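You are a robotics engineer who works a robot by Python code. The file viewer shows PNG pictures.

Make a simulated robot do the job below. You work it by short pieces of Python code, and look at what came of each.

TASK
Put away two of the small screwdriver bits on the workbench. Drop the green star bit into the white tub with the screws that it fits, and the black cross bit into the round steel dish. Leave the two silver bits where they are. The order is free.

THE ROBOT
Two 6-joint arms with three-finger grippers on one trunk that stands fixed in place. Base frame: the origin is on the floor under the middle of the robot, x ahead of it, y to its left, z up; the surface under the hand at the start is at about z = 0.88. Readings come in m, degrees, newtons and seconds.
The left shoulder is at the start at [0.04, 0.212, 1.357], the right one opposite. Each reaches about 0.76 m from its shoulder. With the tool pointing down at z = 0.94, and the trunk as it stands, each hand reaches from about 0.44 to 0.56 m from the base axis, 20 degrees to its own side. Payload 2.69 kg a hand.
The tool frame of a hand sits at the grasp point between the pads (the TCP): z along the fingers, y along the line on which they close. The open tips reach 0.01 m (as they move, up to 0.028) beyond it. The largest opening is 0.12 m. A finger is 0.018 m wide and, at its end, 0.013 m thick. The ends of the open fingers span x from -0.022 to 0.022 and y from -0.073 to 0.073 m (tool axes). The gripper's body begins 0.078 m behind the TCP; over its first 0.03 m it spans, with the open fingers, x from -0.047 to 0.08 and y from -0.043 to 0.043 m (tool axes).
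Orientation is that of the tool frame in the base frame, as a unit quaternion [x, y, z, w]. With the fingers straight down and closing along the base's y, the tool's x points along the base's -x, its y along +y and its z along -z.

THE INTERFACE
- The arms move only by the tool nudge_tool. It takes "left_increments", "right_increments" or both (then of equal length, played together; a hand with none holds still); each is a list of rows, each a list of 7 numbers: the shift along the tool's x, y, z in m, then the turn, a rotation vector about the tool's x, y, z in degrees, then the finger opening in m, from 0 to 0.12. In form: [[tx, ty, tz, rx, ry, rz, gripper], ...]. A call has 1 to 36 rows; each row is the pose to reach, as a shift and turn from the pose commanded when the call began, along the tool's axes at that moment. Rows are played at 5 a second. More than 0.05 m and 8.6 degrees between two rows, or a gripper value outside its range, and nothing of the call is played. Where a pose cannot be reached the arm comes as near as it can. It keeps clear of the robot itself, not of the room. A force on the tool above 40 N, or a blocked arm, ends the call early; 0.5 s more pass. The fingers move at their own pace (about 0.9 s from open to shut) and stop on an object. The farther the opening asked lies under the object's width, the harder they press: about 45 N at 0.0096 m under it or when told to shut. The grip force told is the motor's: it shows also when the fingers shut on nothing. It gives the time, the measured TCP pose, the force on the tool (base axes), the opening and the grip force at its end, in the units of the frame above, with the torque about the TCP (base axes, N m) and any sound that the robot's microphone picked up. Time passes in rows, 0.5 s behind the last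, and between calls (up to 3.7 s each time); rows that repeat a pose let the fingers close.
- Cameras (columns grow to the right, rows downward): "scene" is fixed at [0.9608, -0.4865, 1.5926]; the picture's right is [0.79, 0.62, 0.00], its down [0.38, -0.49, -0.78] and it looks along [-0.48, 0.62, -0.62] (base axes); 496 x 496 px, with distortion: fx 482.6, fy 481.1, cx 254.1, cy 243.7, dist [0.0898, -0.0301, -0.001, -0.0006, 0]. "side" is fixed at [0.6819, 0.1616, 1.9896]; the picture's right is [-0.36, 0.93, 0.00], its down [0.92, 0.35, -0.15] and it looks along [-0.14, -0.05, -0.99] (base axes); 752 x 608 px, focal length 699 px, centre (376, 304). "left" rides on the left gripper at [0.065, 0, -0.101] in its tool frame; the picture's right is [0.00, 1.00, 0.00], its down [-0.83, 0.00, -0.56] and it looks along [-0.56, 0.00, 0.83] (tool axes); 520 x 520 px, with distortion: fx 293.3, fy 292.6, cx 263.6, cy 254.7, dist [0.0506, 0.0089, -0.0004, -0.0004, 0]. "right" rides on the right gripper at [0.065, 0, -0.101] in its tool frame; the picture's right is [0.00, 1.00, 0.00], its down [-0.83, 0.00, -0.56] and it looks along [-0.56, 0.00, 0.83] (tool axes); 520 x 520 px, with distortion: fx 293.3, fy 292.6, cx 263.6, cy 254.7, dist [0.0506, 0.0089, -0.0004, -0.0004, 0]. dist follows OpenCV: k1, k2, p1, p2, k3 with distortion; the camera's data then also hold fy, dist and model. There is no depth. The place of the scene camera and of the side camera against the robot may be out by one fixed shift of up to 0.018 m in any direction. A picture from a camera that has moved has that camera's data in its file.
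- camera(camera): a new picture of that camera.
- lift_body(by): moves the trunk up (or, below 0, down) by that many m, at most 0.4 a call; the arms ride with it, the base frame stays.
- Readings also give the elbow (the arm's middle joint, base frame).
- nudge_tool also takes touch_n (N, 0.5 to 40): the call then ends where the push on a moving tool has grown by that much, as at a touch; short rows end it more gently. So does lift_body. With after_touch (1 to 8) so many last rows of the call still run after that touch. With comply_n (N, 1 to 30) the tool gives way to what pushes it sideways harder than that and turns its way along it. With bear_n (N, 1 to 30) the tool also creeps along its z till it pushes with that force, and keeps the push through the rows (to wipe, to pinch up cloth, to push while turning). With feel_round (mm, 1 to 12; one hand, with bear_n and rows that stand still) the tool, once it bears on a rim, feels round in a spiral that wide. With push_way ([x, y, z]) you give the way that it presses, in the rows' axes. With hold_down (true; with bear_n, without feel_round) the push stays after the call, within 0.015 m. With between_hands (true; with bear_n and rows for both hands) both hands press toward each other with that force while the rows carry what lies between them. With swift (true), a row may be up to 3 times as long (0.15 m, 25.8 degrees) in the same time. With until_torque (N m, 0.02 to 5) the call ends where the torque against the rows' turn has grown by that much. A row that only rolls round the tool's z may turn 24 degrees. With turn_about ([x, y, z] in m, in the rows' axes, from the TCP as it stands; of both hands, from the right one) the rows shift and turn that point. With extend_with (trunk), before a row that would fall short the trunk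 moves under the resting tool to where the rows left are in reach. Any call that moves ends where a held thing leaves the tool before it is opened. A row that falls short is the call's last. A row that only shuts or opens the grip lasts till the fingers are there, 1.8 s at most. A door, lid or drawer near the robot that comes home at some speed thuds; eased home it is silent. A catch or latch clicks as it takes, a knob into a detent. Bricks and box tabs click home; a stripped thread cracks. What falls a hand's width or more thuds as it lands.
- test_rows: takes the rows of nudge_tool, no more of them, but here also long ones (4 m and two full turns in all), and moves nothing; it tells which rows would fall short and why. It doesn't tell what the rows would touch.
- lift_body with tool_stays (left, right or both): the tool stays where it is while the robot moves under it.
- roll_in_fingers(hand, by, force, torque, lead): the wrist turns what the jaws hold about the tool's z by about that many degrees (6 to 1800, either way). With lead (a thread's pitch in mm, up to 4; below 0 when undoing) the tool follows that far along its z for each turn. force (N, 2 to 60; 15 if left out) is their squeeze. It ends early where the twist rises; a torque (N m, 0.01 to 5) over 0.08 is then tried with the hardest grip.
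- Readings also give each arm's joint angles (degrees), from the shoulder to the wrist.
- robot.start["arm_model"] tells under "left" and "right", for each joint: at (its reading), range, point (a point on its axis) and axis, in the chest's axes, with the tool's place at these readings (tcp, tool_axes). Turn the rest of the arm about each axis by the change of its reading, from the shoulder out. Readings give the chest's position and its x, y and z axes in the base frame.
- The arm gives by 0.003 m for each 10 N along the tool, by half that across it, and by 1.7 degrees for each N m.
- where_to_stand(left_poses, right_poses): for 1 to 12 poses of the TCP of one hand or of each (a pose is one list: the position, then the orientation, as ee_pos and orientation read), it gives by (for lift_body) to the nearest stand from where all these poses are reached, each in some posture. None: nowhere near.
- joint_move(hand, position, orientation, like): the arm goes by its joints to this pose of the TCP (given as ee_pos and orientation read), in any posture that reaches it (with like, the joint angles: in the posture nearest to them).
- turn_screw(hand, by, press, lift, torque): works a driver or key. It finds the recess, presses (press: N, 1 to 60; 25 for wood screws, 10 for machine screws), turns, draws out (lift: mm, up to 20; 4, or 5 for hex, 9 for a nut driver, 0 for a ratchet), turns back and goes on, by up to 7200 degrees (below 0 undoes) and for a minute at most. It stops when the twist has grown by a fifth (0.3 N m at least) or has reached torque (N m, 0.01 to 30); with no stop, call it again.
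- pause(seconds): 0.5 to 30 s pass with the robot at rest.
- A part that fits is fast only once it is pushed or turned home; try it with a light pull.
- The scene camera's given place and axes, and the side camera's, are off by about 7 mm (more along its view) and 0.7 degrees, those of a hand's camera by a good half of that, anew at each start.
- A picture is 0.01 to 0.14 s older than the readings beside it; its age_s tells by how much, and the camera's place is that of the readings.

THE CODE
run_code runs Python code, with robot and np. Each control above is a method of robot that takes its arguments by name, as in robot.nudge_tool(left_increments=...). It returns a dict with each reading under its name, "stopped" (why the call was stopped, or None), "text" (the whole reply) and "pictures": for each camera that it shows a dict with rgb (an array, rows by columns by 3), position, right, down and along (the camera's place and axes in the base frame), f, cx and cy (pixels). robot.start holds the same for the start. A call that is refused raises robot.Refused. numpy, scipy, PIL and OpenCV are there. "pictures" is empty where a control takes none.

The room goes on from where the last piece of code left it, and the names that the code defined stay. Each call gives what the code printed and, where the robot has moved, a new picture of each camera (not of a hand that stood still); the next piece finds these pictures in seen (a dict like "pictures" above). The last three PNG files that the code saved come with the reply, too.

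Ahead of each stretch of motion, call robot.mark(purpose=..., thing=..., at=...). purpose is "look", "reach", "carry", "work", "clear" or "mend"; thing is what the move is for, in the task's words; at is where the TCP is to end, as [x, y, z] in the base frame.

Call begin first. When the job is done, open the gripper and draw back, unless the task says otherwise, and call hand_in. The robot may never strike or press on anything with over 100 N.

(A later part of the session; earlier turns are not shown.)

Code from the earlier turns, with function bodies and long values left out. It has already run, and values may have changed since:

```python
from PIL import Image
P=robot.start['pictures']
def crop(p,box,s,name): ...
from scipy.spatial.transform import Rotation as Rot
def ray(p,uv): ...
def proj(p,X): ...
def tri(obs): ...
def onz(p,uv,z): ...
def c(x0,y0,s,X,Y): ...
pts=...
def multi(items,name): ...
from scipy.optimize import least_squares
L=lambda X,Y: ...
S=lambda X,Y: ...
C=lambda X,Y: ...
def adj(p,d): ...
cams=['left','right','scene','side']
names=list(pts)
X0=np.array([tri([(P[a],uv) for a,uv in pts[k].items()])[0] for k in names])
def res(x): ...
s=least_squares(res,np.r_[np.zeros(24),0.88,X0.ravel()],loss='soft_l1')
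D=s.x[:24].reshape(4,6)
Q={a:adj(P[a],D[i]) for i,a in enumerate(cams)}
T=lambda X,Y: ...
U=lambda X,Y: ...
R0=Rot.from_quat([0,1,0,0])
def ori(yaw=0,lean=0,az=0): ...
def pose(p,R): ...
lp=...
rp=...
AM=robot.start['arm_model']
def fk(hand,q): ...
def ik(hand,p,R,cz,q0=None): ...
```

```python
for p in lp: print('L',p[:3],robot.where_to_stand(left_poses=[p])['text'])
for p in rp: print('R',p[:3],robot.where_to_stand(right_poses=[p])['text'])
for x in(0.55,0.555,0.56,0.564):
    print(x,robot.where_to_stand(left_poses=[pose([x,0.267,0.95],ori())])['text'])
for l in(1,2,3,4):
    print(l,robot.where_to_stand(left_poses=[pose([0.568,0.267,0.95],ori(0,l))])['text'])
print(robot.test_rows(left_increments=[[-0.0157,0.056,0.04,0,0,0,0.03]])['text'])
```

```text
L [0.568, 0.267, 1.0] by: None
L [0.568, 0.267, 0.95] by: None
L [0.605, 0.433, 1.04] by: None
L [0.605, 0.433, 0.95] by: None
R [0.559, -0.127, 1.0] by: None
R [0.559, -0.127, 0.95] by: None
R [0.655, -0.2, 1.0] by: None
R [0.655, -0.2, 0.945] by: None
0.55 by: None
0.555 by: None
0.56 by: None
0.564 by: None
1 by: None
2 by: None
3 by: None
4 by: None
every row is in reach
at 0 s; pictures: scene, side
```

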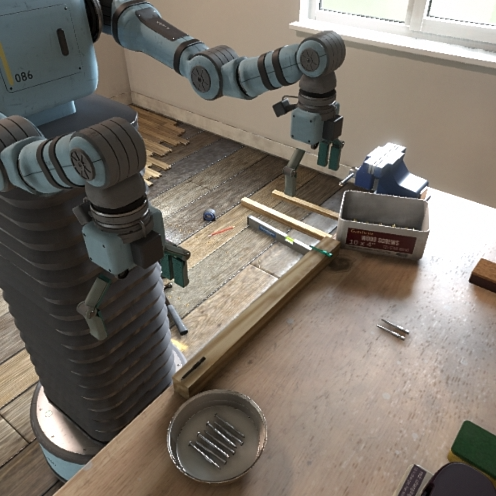

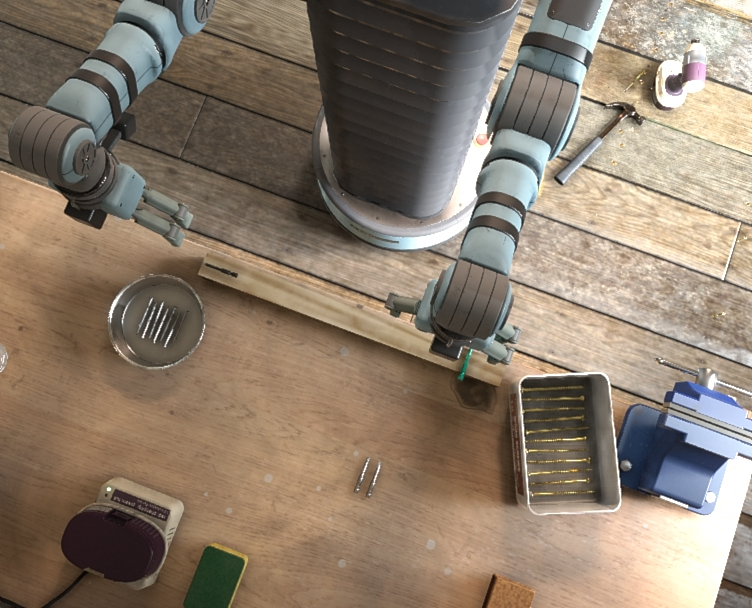

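```python
cmd={h:(np.array(robot.start[h+'_ee_pos']),Rot.from_quat(robot.start[h+'_orientation'])) for h in('left','right')}
def row(h,p,R,g):
    p0,Rc=cmd[h]
    return list(map(float,np.r_[Rc.inv().apply(np.array(p)-p0),np.degrees((Rc.inv()*R).as_rotvec()),g]))
up=np.array([0,0,0.15])
print(robot.test_rows(left_increments=[row('left',np.array(p[:3])+up,Rot.from_quat(p[3:]),0.03) for p in [lp[0],lp[1],lp[0],lp[2],lp[3]]])['text'])
for yaw in(-90,90):
    rp=[pose([0.559,-0.127,1.0],ori(yaw)),pose([0.559,-0.127,0.95],ori(yaw)),pose([0.655,-0.2,1.0],ori(yaw,26,0)),pose([0.655,-0.2,0.945],ori(yaw,26,0))]
    print(robot.test_rows(right_increments=[row('right',np.array(p[:3])+up,Rot.from_quat(p[3:]),0.03) for p in [rp[0],rp[1],rp[0],rp[2],rp[3]]])['text'])
print(robot.test_rows(left_increments=[row('left',lp[1][:3],ori(),0.03)])['text'])
print(robot.where_to_stand(left_poses=[pose([0.55,0.212,1.1],ori())])['text'])
```

```text
every row is in reach
every row is in reach
every row is in reach
left hand would fall short: row 1 (row 1: the arm is stretched; short by 0.074 m and 0.0 degrees; the last pose is in reach with the trunk moved by -0.15 m; with extend_with the robot looks for a place from which the rows are in reach)
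by: None
at 0 s; pictures: scene, side
```

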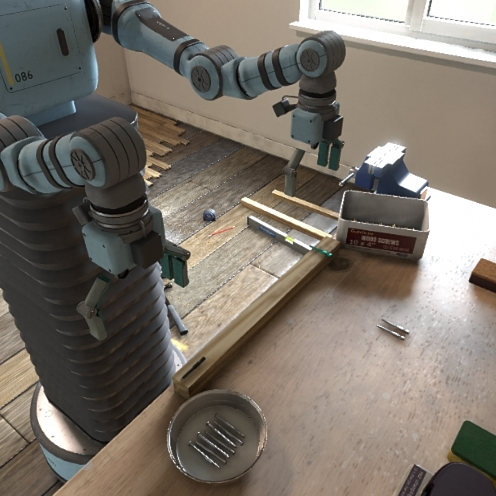

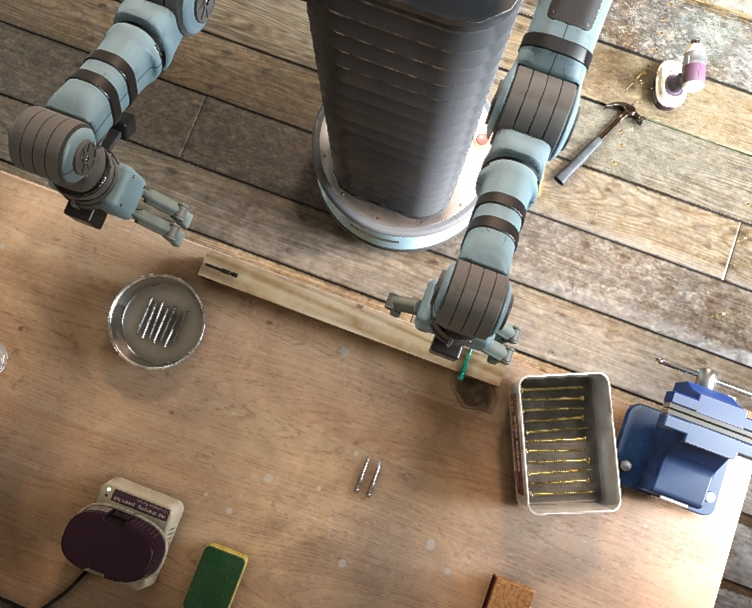

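```python
robot.mark(purpose='reach',thing='green star bit',at=[0.568,0.267,0.951])
r=robot.lift_body(by=-0.15);print(r['text'])
```

```text
time: 2.3
left_ee_pos: [0.5521, 0.2119, 0.9864]
left_orientation: [0.0, 1.0, 0.0, -0.001]
left_ft_force: [0.3, -0.7, -0.1]
left_ft_torque: [0.01, -0.01, -0.03]
left_width: 0.12
left_finger_force: 0.0
left_joint angles: [70.0, 0.0, 0.0, 45.0, 0.0, -115.1, 0.0]
left_elbow: [0.324, 0.2137, 1.1315]
right_ee_pos: [0.5533, -0.2126, 0.9857]
right_orientation: [0.0, 1.0, 0.0, 0.0]
right_ft_force: [-0.5, -0.6, 0.0]
right_ft_torque: [-0.02, -0.04, 0.02]
right_width: 0.1201
right_finger_force: 0.0
right_joint angles: [69.8, 0.0, 0.0, 45.3, 0.0, -115.1, 0.0]
right_elbow: [0.3288, -0.2121, 1.1336]
trunk travel left (down, up): [-0.333, 0.164]
chest position: [-0.0003, -0.0007, 1.2056]
chest axes: [[1.0, 0.0, 0.0], [0.0, 1.0, 0.0], [0.0, 0.0, 1.0]]
at 2 s; pictures: scene, right, left, side
```

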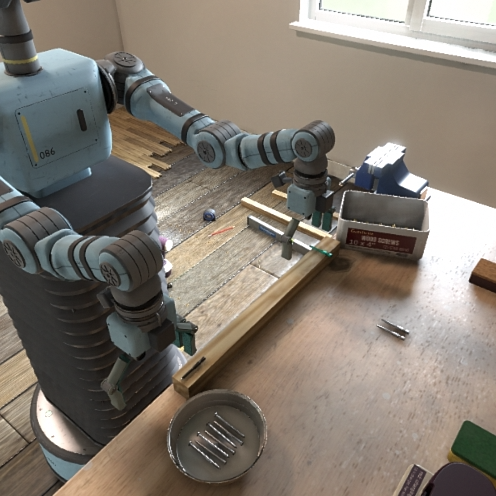

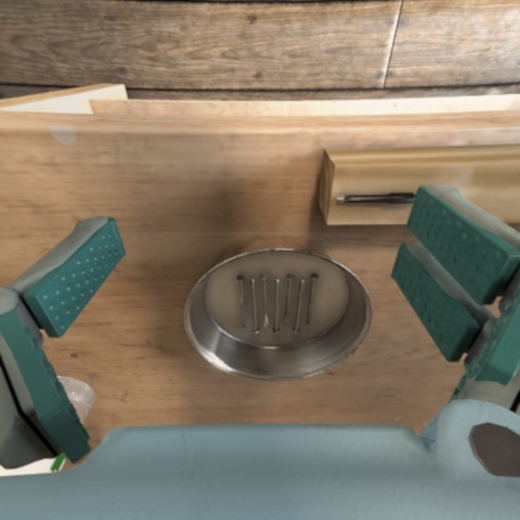

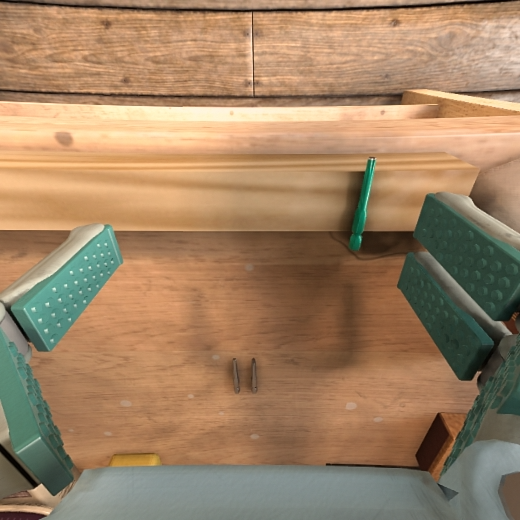

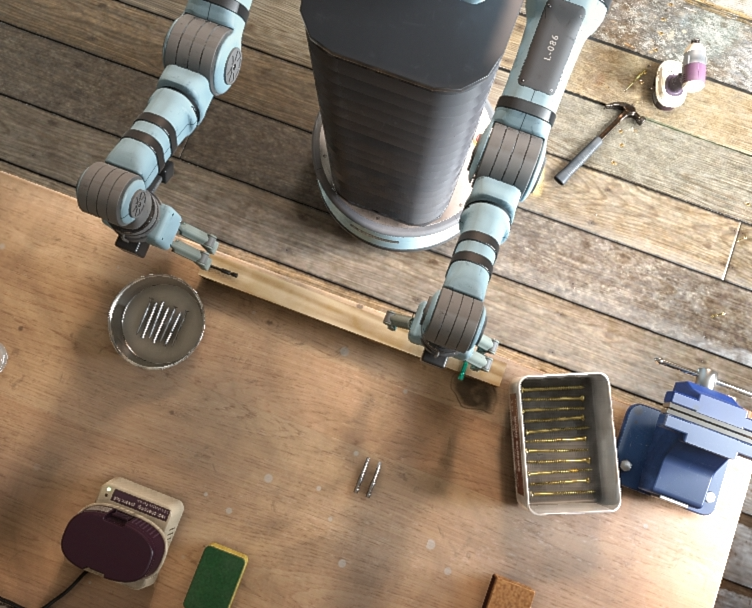

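```python
P1=dict(seen);r1=r
for k in('left','right'):print({a:b for a,b in P1[k].items() if a!='rgb'})
crop(P1['left'],(330,140,520,390),5,'a.png')
crop(P1['right'],(310,135,520,375),5,'b.png')
multi([(P1['left'],(0,205,135,365),5),(P1['right'],(0,205,135,365),5)],'c.png')
```

```text
{'position': array([0.4883, 0.2129, 1.0874]), 'right': array([ 3.7e-03,  1.0e+00, -1.0e-04]), 'down': array([ 0.8314, -0.0029,  0.5556]), 'along': array([ 0.5556, -0.0022, -0.8314]), 'f': 293.3, 'cx': 263.6, 'cy': 254.7, 'fy': 292.6, 'dist': array([ 0.0506,  0.0089, -0.0004, -0.0004,  0.    ]), 'model': 'radial', 'age_s': 0.044}
{'position': array([ 0.4877, -0.2119,  1.0883]), 'right': array([-0.004 ,  1.    , -0.0016]), 'down': array([0.8312, 0.0042, 0.556 ]), 'along': array([ 5.560e-01,  8.000e-04, -8.312e-01]), 'f': 293.3, 'cx': 263.6, 'cy': 254.7, 'fy': 292.6, 'dist': array([ 0.0506,  0.0089, -0.0004, -0.0004,  0.    ]), 'model': 'radial', 'age_s': 0.031}
at 2 s; pictures: a.png, b.png, c.png
```

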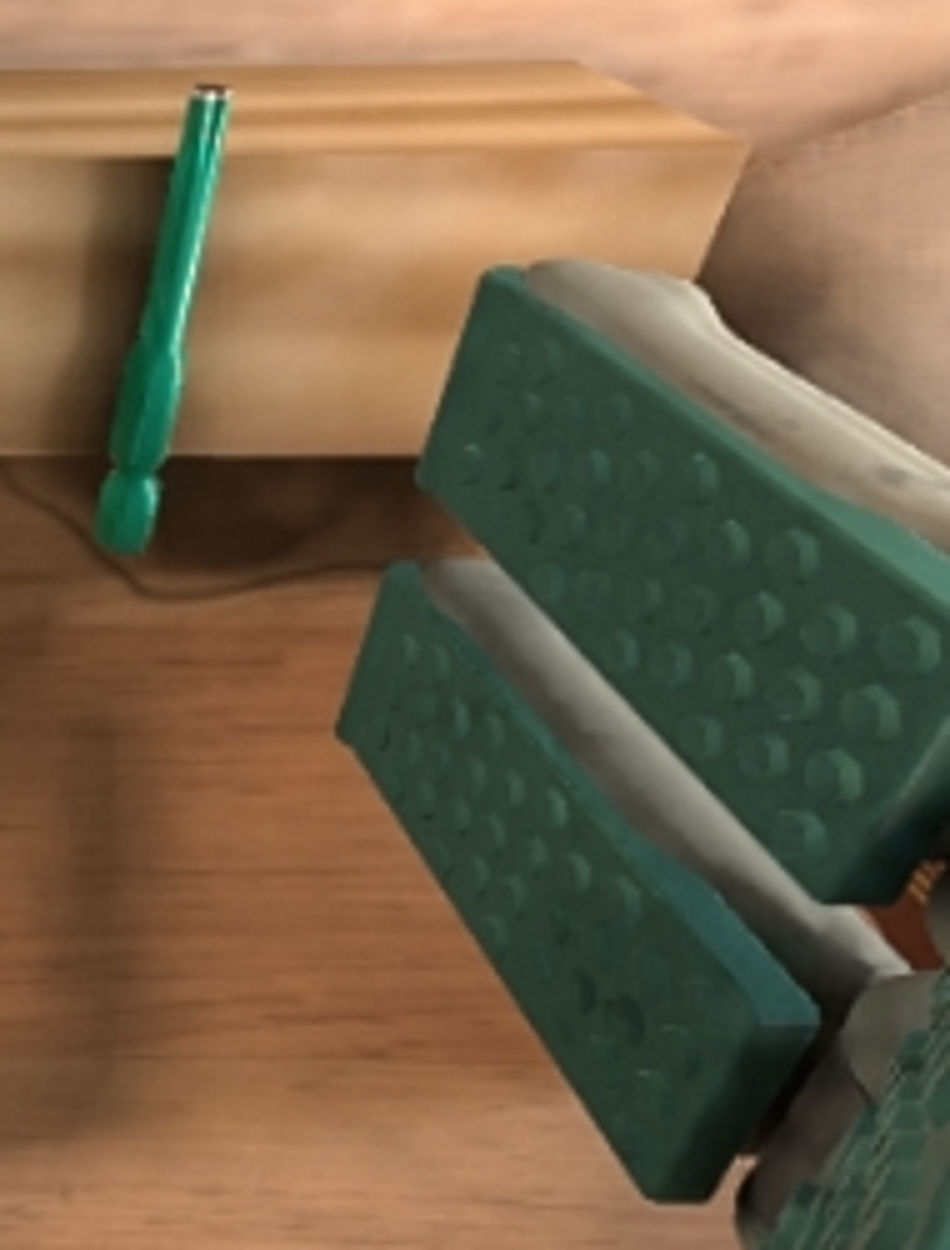

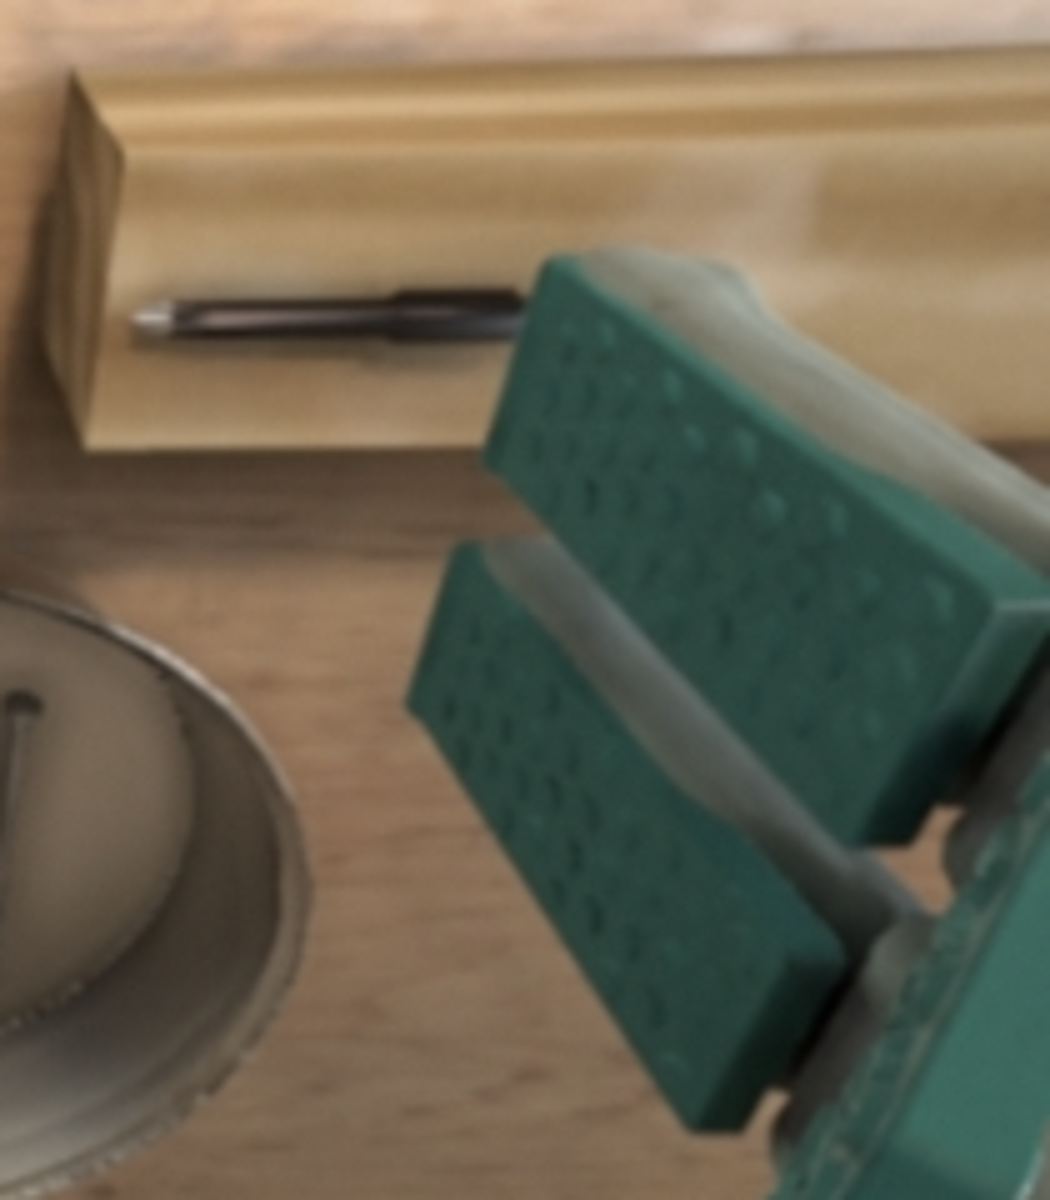

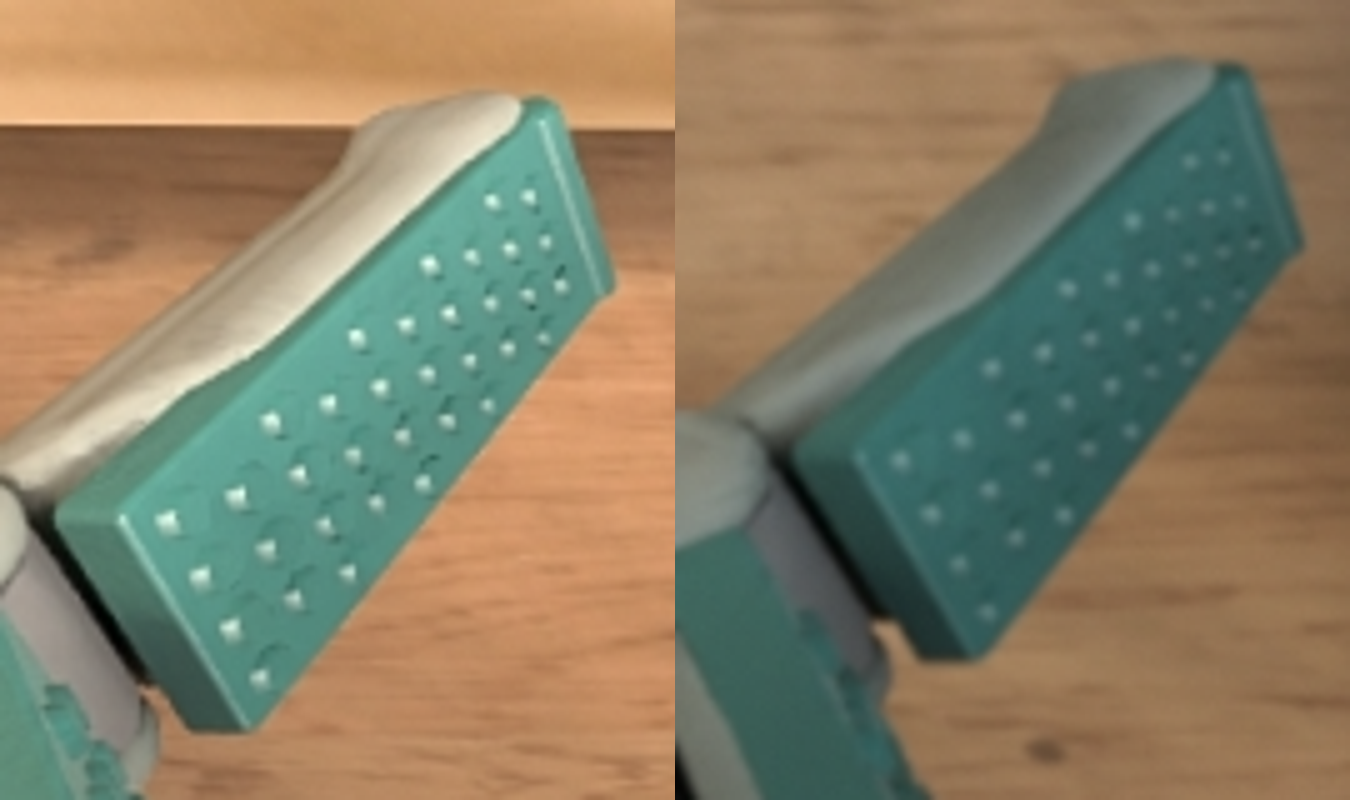

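```python
A=lambda X,Y:c(330,140,5,X,Y);B=lambda X,Y:c(310,135,5,X,Y);E=lambda X,Y:c(0,205,5,X,Y)
views={a:(a,P[a]) for a in cams}
views['left1']=('left',P1['left']);views['right1']=('right',P1['right'])
pts['g_tip']['left1']=A(212,91);pts['g_butt']['left1']=A(122,543);pts['bat_l_near']['left1']=A(750,143)
pts['b_tip']['right1']=B(131,320);pts['bat_r_far']['right1']=B(86,450);pts['bat_r_near']['right1']=B(125,157)
pts['n7']['right1']=B(22,703)
pts['g_hex']={'left':c(280,95,8,339,432),'left1':A(158,350)}
pts['b_hex']={'right':c(280,95,8,450,357),'right1':B(392,316),'side':c(95,235,6,757,209)}
pts['t_bl']={'left':c(280,95,8,752,178),'left1':A(575,60)}
pts['t_br']={'right':c(280,95,8,175,146),'right1':B(73,67)}
pts['t3']['left1']=(125.5,403.5);pts['t6']['left1']=(351,406);pts['t5']['left1']=(254.5,437)
fing={'left':[((0,1,-1),E(551,100)),((0,-1,-1),E(617,283)),((1,1,1),A(485,272)),((1,-1,1),A(416,478)),((-1,1,1),A(388,566)),((-1,-1,1),A(334,730))],
'right':[((0,1,-1),E(1243-675,66)),((0,-1,-1),E(1305-675,243)),((1,1,1),B(547,260)),((1,-1,1),B(483,460)),((-1,1,1),B(456,545)),((-1,-1,1),B(405,703))]}
# nominal camera in tool frame
an=np.arctan2(0.5556,0.8314)
def toolcam(h):
    q=dict(P[h]);q.update(position=np.array([0.065,0,-0.101]),right=np.array([0,1.,0]),down=np.array([-np.cos(an),0,-np.sin(an)]),along=np.array([-np.sin(an),0,np.cos(an)]));return q
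def adjc(p,d):
    M=np.array([p['right'],p['down'],p['along']]).T
    return adj(p,np.r_[M@d[:3],M@d[3:]])
def BA():
    global D,W,VD
    names=list(pts);hv=[v for v in views if views[v][0] in('left','right')]
    X0=np.array([tri([(views[a][1],uv) for a,uv in pts[k].items()])[0] for k in names]);n0=28+6*len(hv)
    def res(x):
        D=x[:24].reshape(4,6);V=x[28:n0].reshape(-1,6);X=x[n0:].reshape(-1,3);r=[]
        Q={v:adjc(p,D[cams.index(a)]+(V[hv.index(v)] if v in hv else 0)) for v,(a,p) in views.items()}
        for v in Q:
            ii=[i for i,k in enumerate(names) if v in pts[k]]
            r+=list(((proj(Q[v],X[ii])-np.array([pts[names[i]][v] for i in ii]))/0.6).ravel())
        r+=[(Xk[2]-x[24])/0.0003 for k,Xk in zip(names,X) if k[0]=='t']
        for i,a in enumerate(cams):
            r+=list(D[i,:3]/(0.0025 if i<2 else 0.008))+list(D[i,3:]/np.radians(0.35 if i<2 else 0.5))
        r+=list((V[:,:3]/0.0007).ravel())+list((V[:,3:]/np.radians(0.1)).ravel())
        zs=[X[names.index(k)][2] for k in names if k.startswith('bat')]
        r+=list((np.array(zs)-np.mean(zs))/0.0005)
        for i,h in enumerate(('left','right')):
            q=adjc(toolcam(h),D[i])
            for (a,b,s_),uv in fing[h]:
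                r+=list((proj(q,[a*0.013+b*(0.0085+x[25]),s_*(0.06+x[26]),0.01+x[27]])[0]-uv)/0.7)
        r+=[x[25]/0.001,x[26]/0.0005,x[27]/0.0007]
        return np.array(r)
    s=least_squares(res,np.r_[np.zeros(24),0.88,np.zeros(3+6*len(hv)),X0.ravel()],loss='soft_l1',x_scale=0.001)
    D=s.x[:24].reshape(4,6);print(np.c_[D[:,:3]*1000,np.degrees(D[:,3:])].round(2),s.x[24:28].round(4),np.std(s.fun))
    W=dict(zip(names,s.x[n0:].reshape(-1,3)));VD=dict(zip(hv,s.x[28:n0].reshape(-1,6)))
    for k in names:
        if k[0] in'gbn':print(k,W[k].round(4))
BA()
```

```text
[[ 1.37 -1.7   5.68  0.64 -0.48 -0.18]
 [ 0.8   0.24  1.54 -0.16  0.    0.18]
 [-0.04 -4.98 -3.7   0.51  0.16  0.1 ]
 [ 1.59 -0.31 -4.94  0.12  0.24  0.34]] [ 8.803e-01  3.000e-04  5.000e-04 -2.000e-04] 0.517130441072135
g_tip [0.533  0.2693 0.9221]
g_butt [0.5899 0.2695 0.9214]
b_tip [ 0.5596 -0.1671  0.9218]
b_butt [ 0.5589 -0.11    0.9218]
bat_r_far [ 0.5787 -0.17    0.9187]
bat_r_near [ 0.5412 -0.1702  0.9184]
bat_l_far [0.578  0.329  0.9186]
bat_l_near [0.541  0.3283 0.9185]
n1 [ 0.638  -0.2298  0.8993]
n3 [ 0.6378 -0.2108  0.8991]
n5 [ 0.637  -0.1895  0.8993]
n7 [ 0.6366 -0.1698  0.8978]
g_hex [0.5639 0.2701 0.9192]
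b_hex [ 0.5589 -0.1374  0.9231]
at 2 s; pictures: none, as the robot has not moved
```

```python
from scipy.spatial.transform import Slerp
cmd={'left':(np.array([0.552,0.212,0.9865]),ori()),'right':(np.array([0.5523,-0.2122,0.9865]),ori())}
sm=lambda t:t*t*(3-2*t)
def line(h,p,R,g,n):
    p0,Rc=cmd[h];sl=Slerp([0,1],Rot.concatenate([Rc,R]))
    return [(p0+(np.array(p)-p0)*sm(i/n),sl(sm(i/n)),g) for i in range(1,n+1)]
def play(h,path,**kw):
    rows=[row(h,*w) for w in path]
    r=robot.nudge_tool(**{h+'_increments':rows},**kw)
    if r['stopped'] is None: cmd[h]=(np.array(path[-1][0]),path[-1][1])
    else: cmd[h]=(np.array(r[h+'_ee_pos']),Rot.from_quat(r[h+'_orientation']))
    o='right' if h=='left' else 'left'
    print('stopped:',r['stopped']);print('\n'.join(l for l in r['text'].split('\n') if not l.startswith(o)))
    return r
path=line('left',[0.568,0.2695,0.963],ori(),0.024,8)
print(robot.test_rows(left_increments=[row('left',*w) for w in path]+[row('left',[0.568,0.2695,0.945],ori(),0.024)])['text'])
r=play('left',path)
```

```text
every row is in reach
stopped: None
time: 4.4
left_ee_pos: [0.5696, 0.2713, 0.9625]
left_orientation: [0.001, 1.0, -0.001, -0.002]
left_ft_force: [1.9, 0.3, -0.9]
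left_ft_torque: [0.0, 0.01, 0.0]
left_width: 0.0245
left_finger_force: 0.1
left_joint angles: [77.7, 6.3, 0.0, 21.8, 1.4, -99.8, -6.0]
left_elbow: [0.3292, 0.2448, 1.1718]
left joints allow a turn about the tool's z of: [160.0, -170.0]
trunk travel left (down, up): [-0.333, 0.164]
chest position: [0.0001, -0.0007, 1.2056]
chest axes: [[1.0, 0.0, -0.0003], [0.0, 1.0, 0.0], [0.0003, 0.0, 1.0]]
at 4 s; pictures: scene, left, side
```

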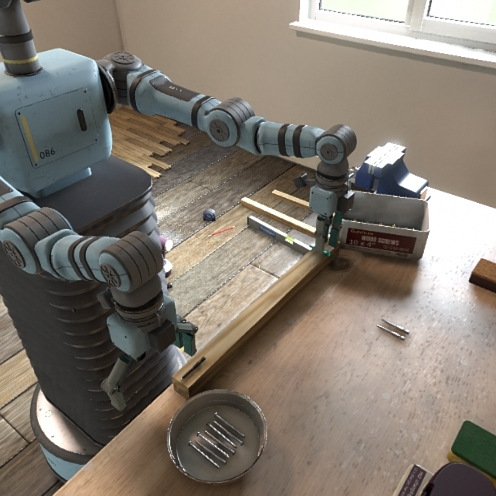

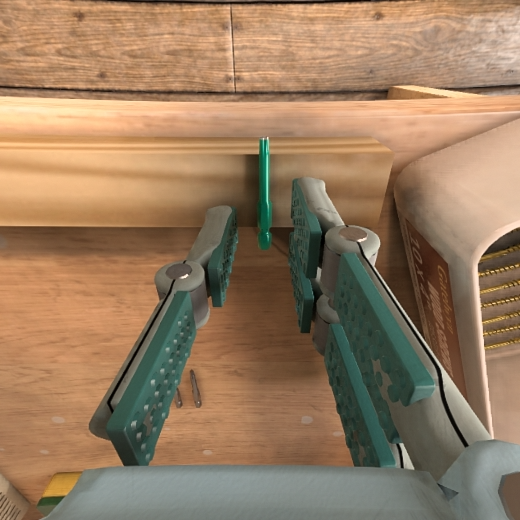

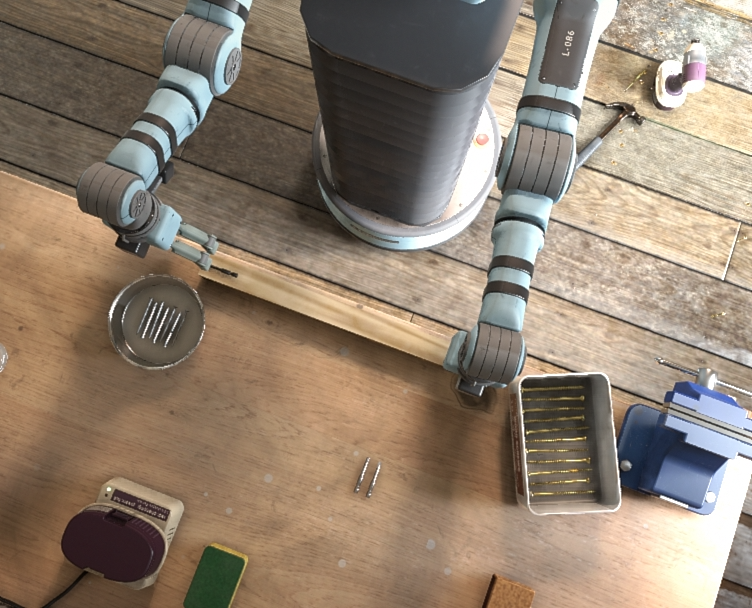

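```python
P2=dict(seen);r2=r
tcL=adjc(toolcam('left'),D[0]);tcR=adjc(toolcam('right'),D[1])
from PIL import ImageDraw
def overlay(p,tc,box,s,ptsT,name):
    im=Image.fromarray(p['rgb']).crop(box);im=im.resize((im.width*s,im.height*s),Image.BICUBIC);d=ImageDraw.Draw(im)
    for u,v in proj(tc,np.array(ptsT)):
        X=(u-box[0]+.5)*s;Y=(v-box[1]+.5)*s;d.ellipse([X-2,Y-2,X+2,Y+2],fill='red')
    im.save(name)
def tips(w,z=0.028):return [[x,-w/2,z] for x in(-.009,.009)]+[[x,w/2,z] for x in(-.022,-.004,.004,.022)]
overlay(P2['left'],tcL,(200,125,330,285),7,tips(0.0245),'a.png')
```

```text
at 4 s; pictures: a.png
```

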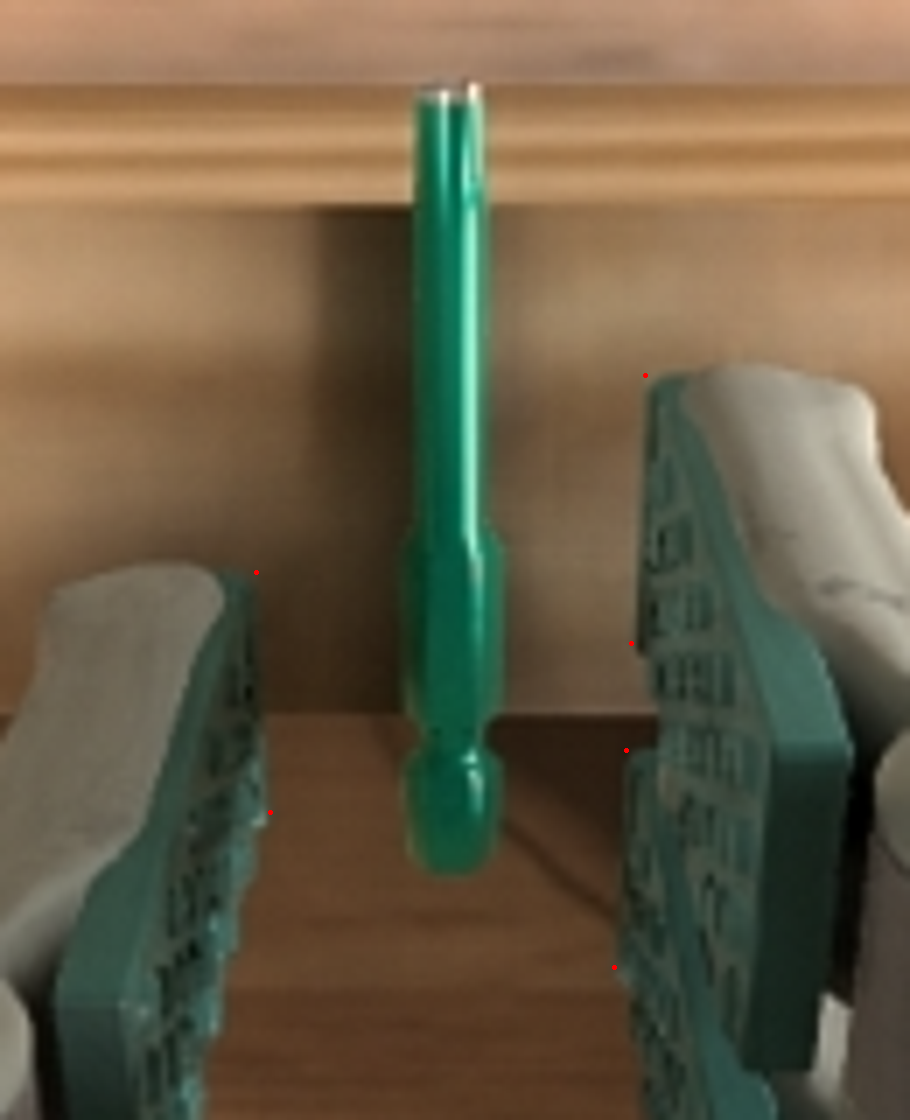

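```python
F=lambda X,Y:c(200,125,7,X,Y)
views['left2']=('left',P2['left'])
pts['g_tip']['left2']=F(450,88);pts['g_butt']['left2']=F(452,858);pts['g_hex']['left2']=F(453,540)
pts['bat_l_near']['left2']=(392.5,154)
BA()
for k in('g_tip','g_hex','g_butt'):print(k,onz(tcL,pts[k]['left2'],0.041))
for z in(0.042,0.044,0.046):print(z,onz(tcL,F(600,207),z),onz(tcL,F(600,716),z))
```

```text
[[ 1.19 -1.76  5.72  0.62 -0.41 -0.16]
 [ 0.81  0.19  1.59 -0.18  0.    0.18]
 [-0.8  -5.72 -4.24  0.44  0.24  0.07]
 [ 1.5  -0.36 -6.13  0.08  0.27  0.38]] [ 8.799e-01  3.000e-04  5.000e-04 -2.000e-04] 0.5172531056525796
g_tip [0.5335 0.2703 0.9203]
g_butt [0.5906 0.2702 0.9205]
b_tip [ 0.5599 -0.1669  0.9211]
b_butt [ 0.5593 -0.1098  0.9211]
bat_r_far [ 0.5791 -0.1699  0.918 ]
bat_r_near [ 0.5415 -0.1701  0.9176]
bat_l_far [0.5786 0.3299 0.9178]
bat_l_near [0.5418 0.3294 0.9177]
n1 [ 0.6384 -0.2298  0.8987]
n3 [ 0.6382 -0.2107  0.8984]
n5 [ 0.6375 -0.1894  0.8986]
n7 [ 0.6371 -0.1697  0.8972]
g_hex [0.5642 0.2705 0.9192]
b_hex [ 0.5592 -0.1372  0.9225]
g_tip [0.0358 0.0003 0.041 ]
g_hex [0.0058 0.0004 0.041 ]
g_butt [-0.0207  0.0003  0.041 ]
0.042 [0.0284 0.01   0.042 ] [-0.0088  0.0114  0.042 ]
0.044 [0.0278 0.0101 0.044 ] [-0.0098  0.0116  0.044 ]
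0.046 [0.0273 0.0102 0.046 ] [-0.0108  0.0117  0.046 ]
at 4 s; pictures: none, as the robot has not moved
```

```python
p0=cmd['left'][0].copy()
dz=[0.004,0.008,0.011,0.013,0.0145,0.0155,0.0165,0.0175,0.0185,0.0195]
r=play('left',[(p0+[0,0.0002,-d],ori(),0.024) for d in dz],touch_n=2.5)
overlay(r['pictures']['left'] if 'left' in r['pictures'] else robot.camera(camera='left')['pictures']['left'],tcL,(200,125,330,285),7,tips(0.0245),'a.png')
```

```text
stopped: stopped in row 10 (left hand): the force on the tool changed by as much as was asked; the commanded pose now lies on the row's line, as far along as the tool got
time: 6.9
left_ee_pos: [0.5694, 0.2702, 0.9469]
left_orientation: [0.0, 1.0, 0.0, -0.002]
left_ft_force: [-1.0, 0.1, 1.1]
left_ft_torque: [0.0, 0.0, -0.03]
left_width: 0.0245
left_finger_force: 0.0
left_joint angles: [77.4, 6.2, 0.0, 18.5, 1.3, -96.2, -6.0]
left_elbow: [0.3305, 0.2414, 1.1673]
left joints allow a turn about the tool's z of: [160.0, -170.0]
trunk travel left (down, up): [-0.333, 0.164]
chest position: [-0.0001, -0.0007, 1.2056]
chest axes: [[1.0, 0.0, -0.0002], [0.0, 1.0, 0.0], [0.0002, 0.0, 1.0]]
stopped in row 10 (left hand): the force on the tool changed by as much as was asked; the commanded pose now lies on the row's line, as far along as the tool got
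at 7 s; pictures: scene, left, side, a.png
```

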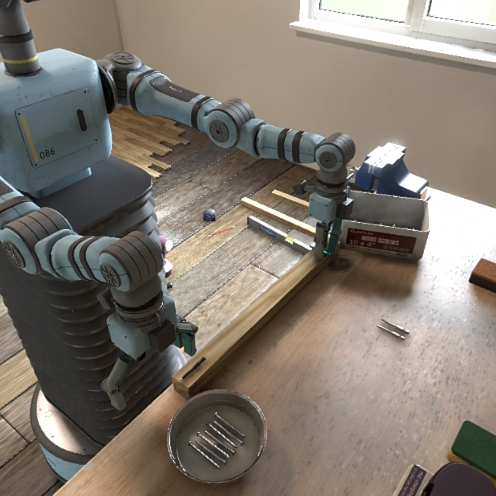

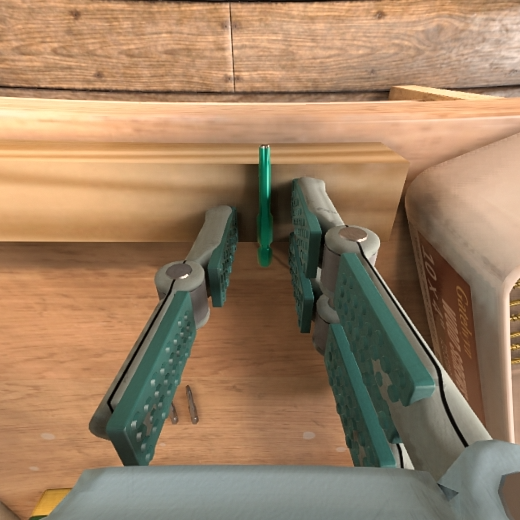

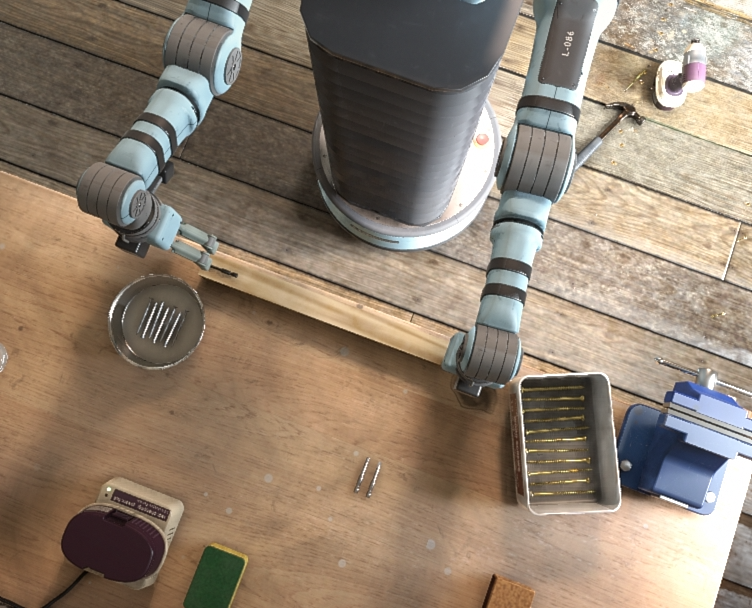

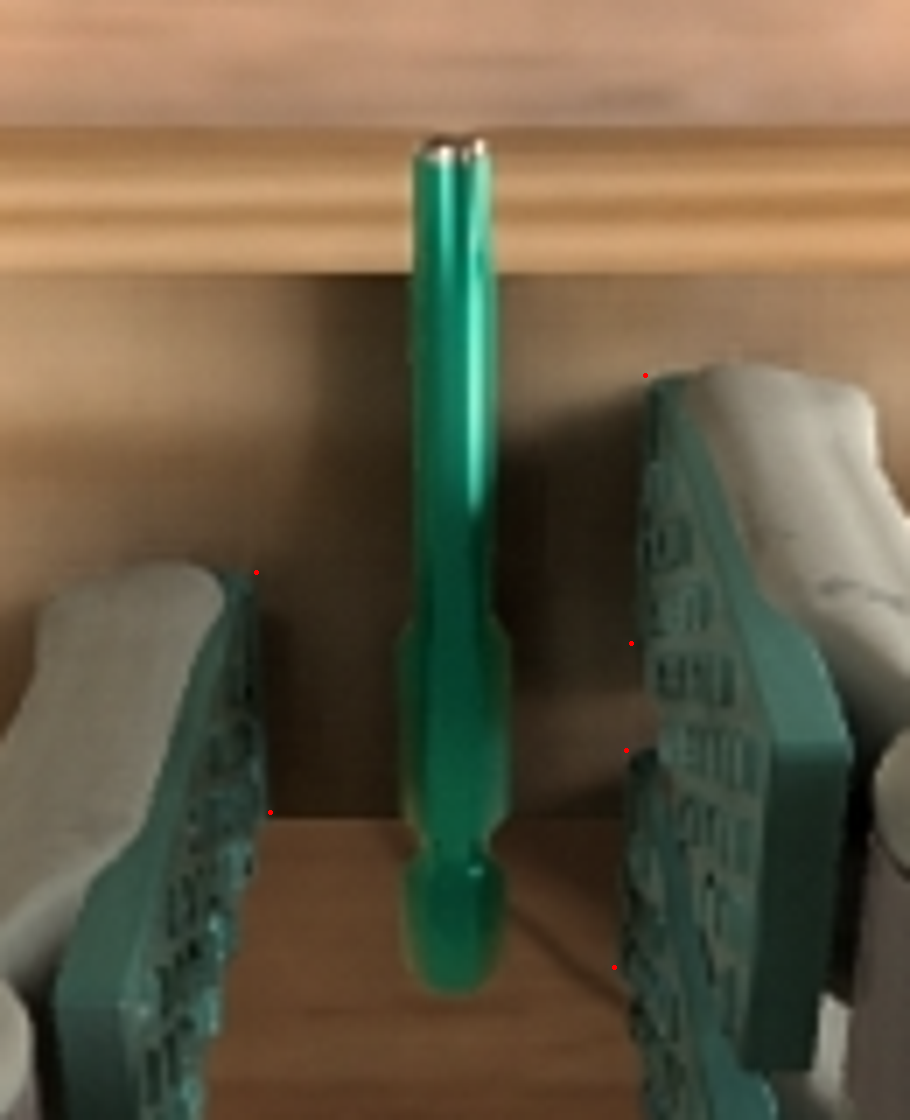

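```python
p0=cmd['left'][0].copy();cmd['left']=(p0,ori())
r=play('left',[(p0+[0,0,0.0005],ori(),g) for g in(0.017,0.011,0.002,0.002)])
overlay(robot.camera(camera='left')['pictures']['left'],tcL,(200,125,330,285),7,tips(r['left_width']),'a.png')
```

```text
stopped: None
time: 8.4
left_ee_pos: [0.5685, 0.2699, 0.9471]
left_orientation: [0.0, 1.0, 0.0, -0.002]
left_ft_force: [-1.0, -0.3, 1.2]
left_mean force: [-0.22, 0.04, 1.13]
left_ft_torque: [0.0, 0.0, -0.03]
left_width: 0.0059
left_finger_force: 44.6
left_joint angles: [76.7, 6.3, 0.0, 20.3, 1.4, -97.3, -6.0]
left_elbow: [0.332, 0.2456, 1.1655]
left joints allow a turn about the tool's z of: [160.0, -170.0]
trunk travel left (down, up): [-0.333, 0.164]
chest position: [-0.0002, -0.0008, 1.2056]
chest axes: [[1.0, 0.0, -0.0001], [0.0, 1.0, 0.0001], [0.0001, -0.0001, 1.0]]
at 8 s; pictures: scene, left, side, a.png
```

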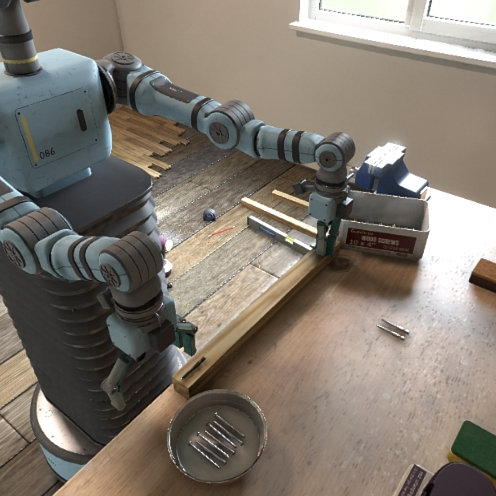

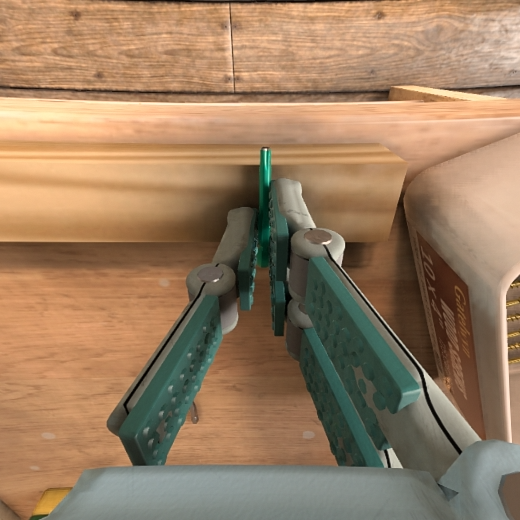

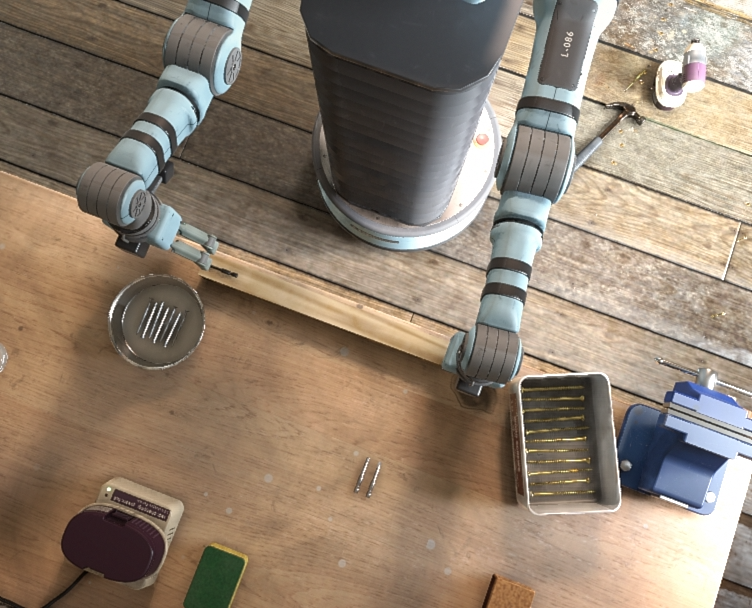

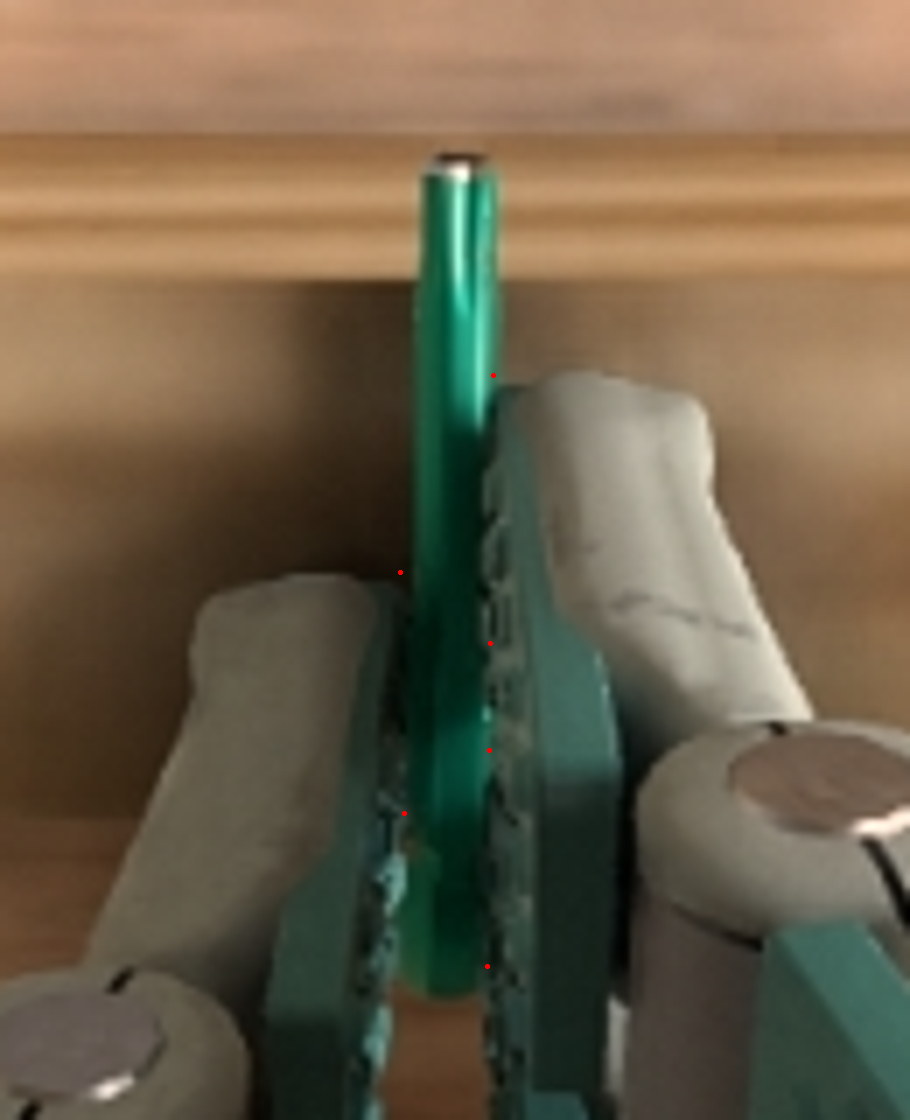

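```python
from scipy.interpolate import PchipInterpolator
Q={a:adjc(P[a],D[i]) for i,a in enumerate(cams)}
tub=np.array([tri([(Q['side'],T(*a)),(Q['scene'],U(*b))])[0] for a,b in[((160,140),(362,293)),((582,125),(395,125)),((643,797),(880,183)),((207,812),(888,368))]])
print(tub,tub.mean(0))
def spline(keys):
    t=[k[0] for k in keys];f=PchipInterpolator(t,np.array([k[1:] for k in keys],float))
    return [(f(i)[:3],ori(*f(i)[3:6]),float(f(i)[6])) for i in range(1,t[-1]+1)]
p0=cmd['left'][0];g=0.002
pathL=spline([(0,*p0,0,0,22,g),(1,p0[0],p0[1],p0[2]+0.005,0,0,22,g),(4,0.568,0.278,1.005,1,3,22,g),(7,0.582,0.335,1.045,9,13,22,g),(11,0.604,0.425,1.03,20,24,22,g),(14,0.611,0.438,0.975,21,25,22,g),(16,0.612,0.439,0.953,21,25,22,g),(17,0.612,0.439,0.95,21,25,22,g)])
rim=np.concatenate([np.linspace(tub[i],tub[(i+1)%4],40) for i in range(4)])
def clear(path,obs):
    out=[]
    for p,R,g in path:
        X=R.inv().apply(obs-p);d=[]
        for lo,hi in[((-.022,-g/2-.028,-.078),(.037,g/2+.028,.028)),((-.06,-.05,-.16),(.085,.05,-.078))]:
            d.append(np.linalg.norm(np.maximum(0,np.maximum(lo-X,X-hi)),axis=1).min())
        out.append(round(float(min(d)),3))
    return out
print(clear(pathL,rim))
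print(robot.test_rows(left_increments=[row('left',*w) for w in pathL])['text'])
```

```text
[[0.5602 0.3506 0.9634]
 [0.5113 0.4652 0.9633]
 [0.6873 0.5381 0.9667]
 [0.7362 0.4238 0.9645]] [0.62375  0.444425 0.964475]
[0.051, 0.05, 0.047, 0.045, 0.044, 0.046, 0.048, 0.043, 0.038, 0.035, 0.035, 0.031, 0.031, 0.032, 0.032, 0.032, 0.031]
every row is in reach
at 8 s; pictures: scene, side
```

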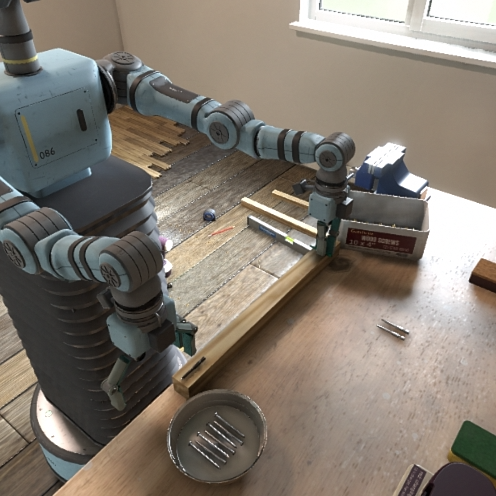

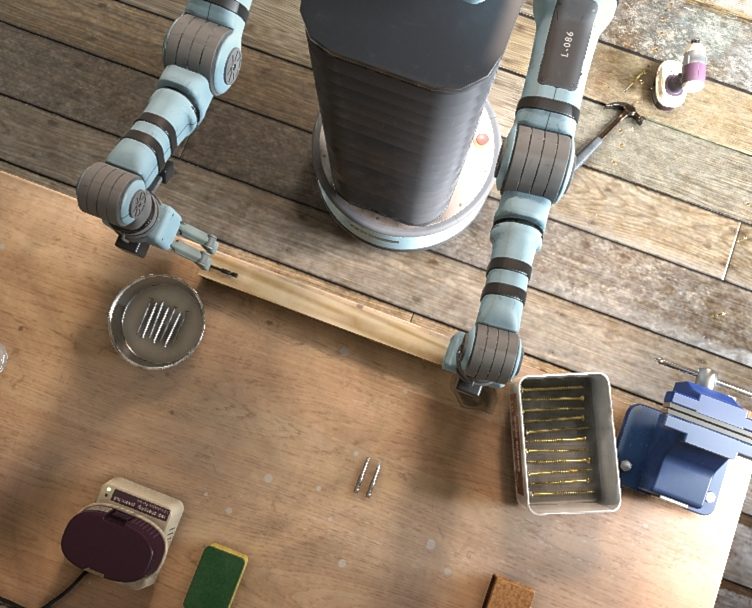

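```python
robot.mark(purpose='carry',thing='green star bit',at=[0.612,0.439,0.95])
r=play('left',pathL)
```

```text
stopped: stopped in row 17 (left hand): the held thing left the tool; the commanded pose is now the measured one
time: 12.1
left_ee_pos: [0.6116, 0.4377, 0.9494]
left_orientation: [-0.179, 0.96, 0.043, 0.211]
left_ft_force: [-0.4, 0.2, 0.4]
left_ft_torque: [-0.02, -0.03, -0.04]
left_width: 0.0
left_finger_force: 36.8
left_joint angles: [66.5, 22.3, 0.0, 35.0, 7.4, -78.0, 2.4]
left_elbow: [0.299, 0.3222, 1.1205]
left joints allow a turn about the tool's z of: [170.0, -170.0]
trunk travel left (down, up): [-0.333, 0.164]
chest position: [0.0, -0.0005, 1.2056]
chest axes: [[1.0, 0.0, -0.0003], [0.0, 1.0, -0.0002], [0.0003, 0.0002, 1.0]]
stopped in row 17 (left hand): the held thing left the tool; the commanded pose is now the measured one
at 12 s; pictures: scene, left, side
```

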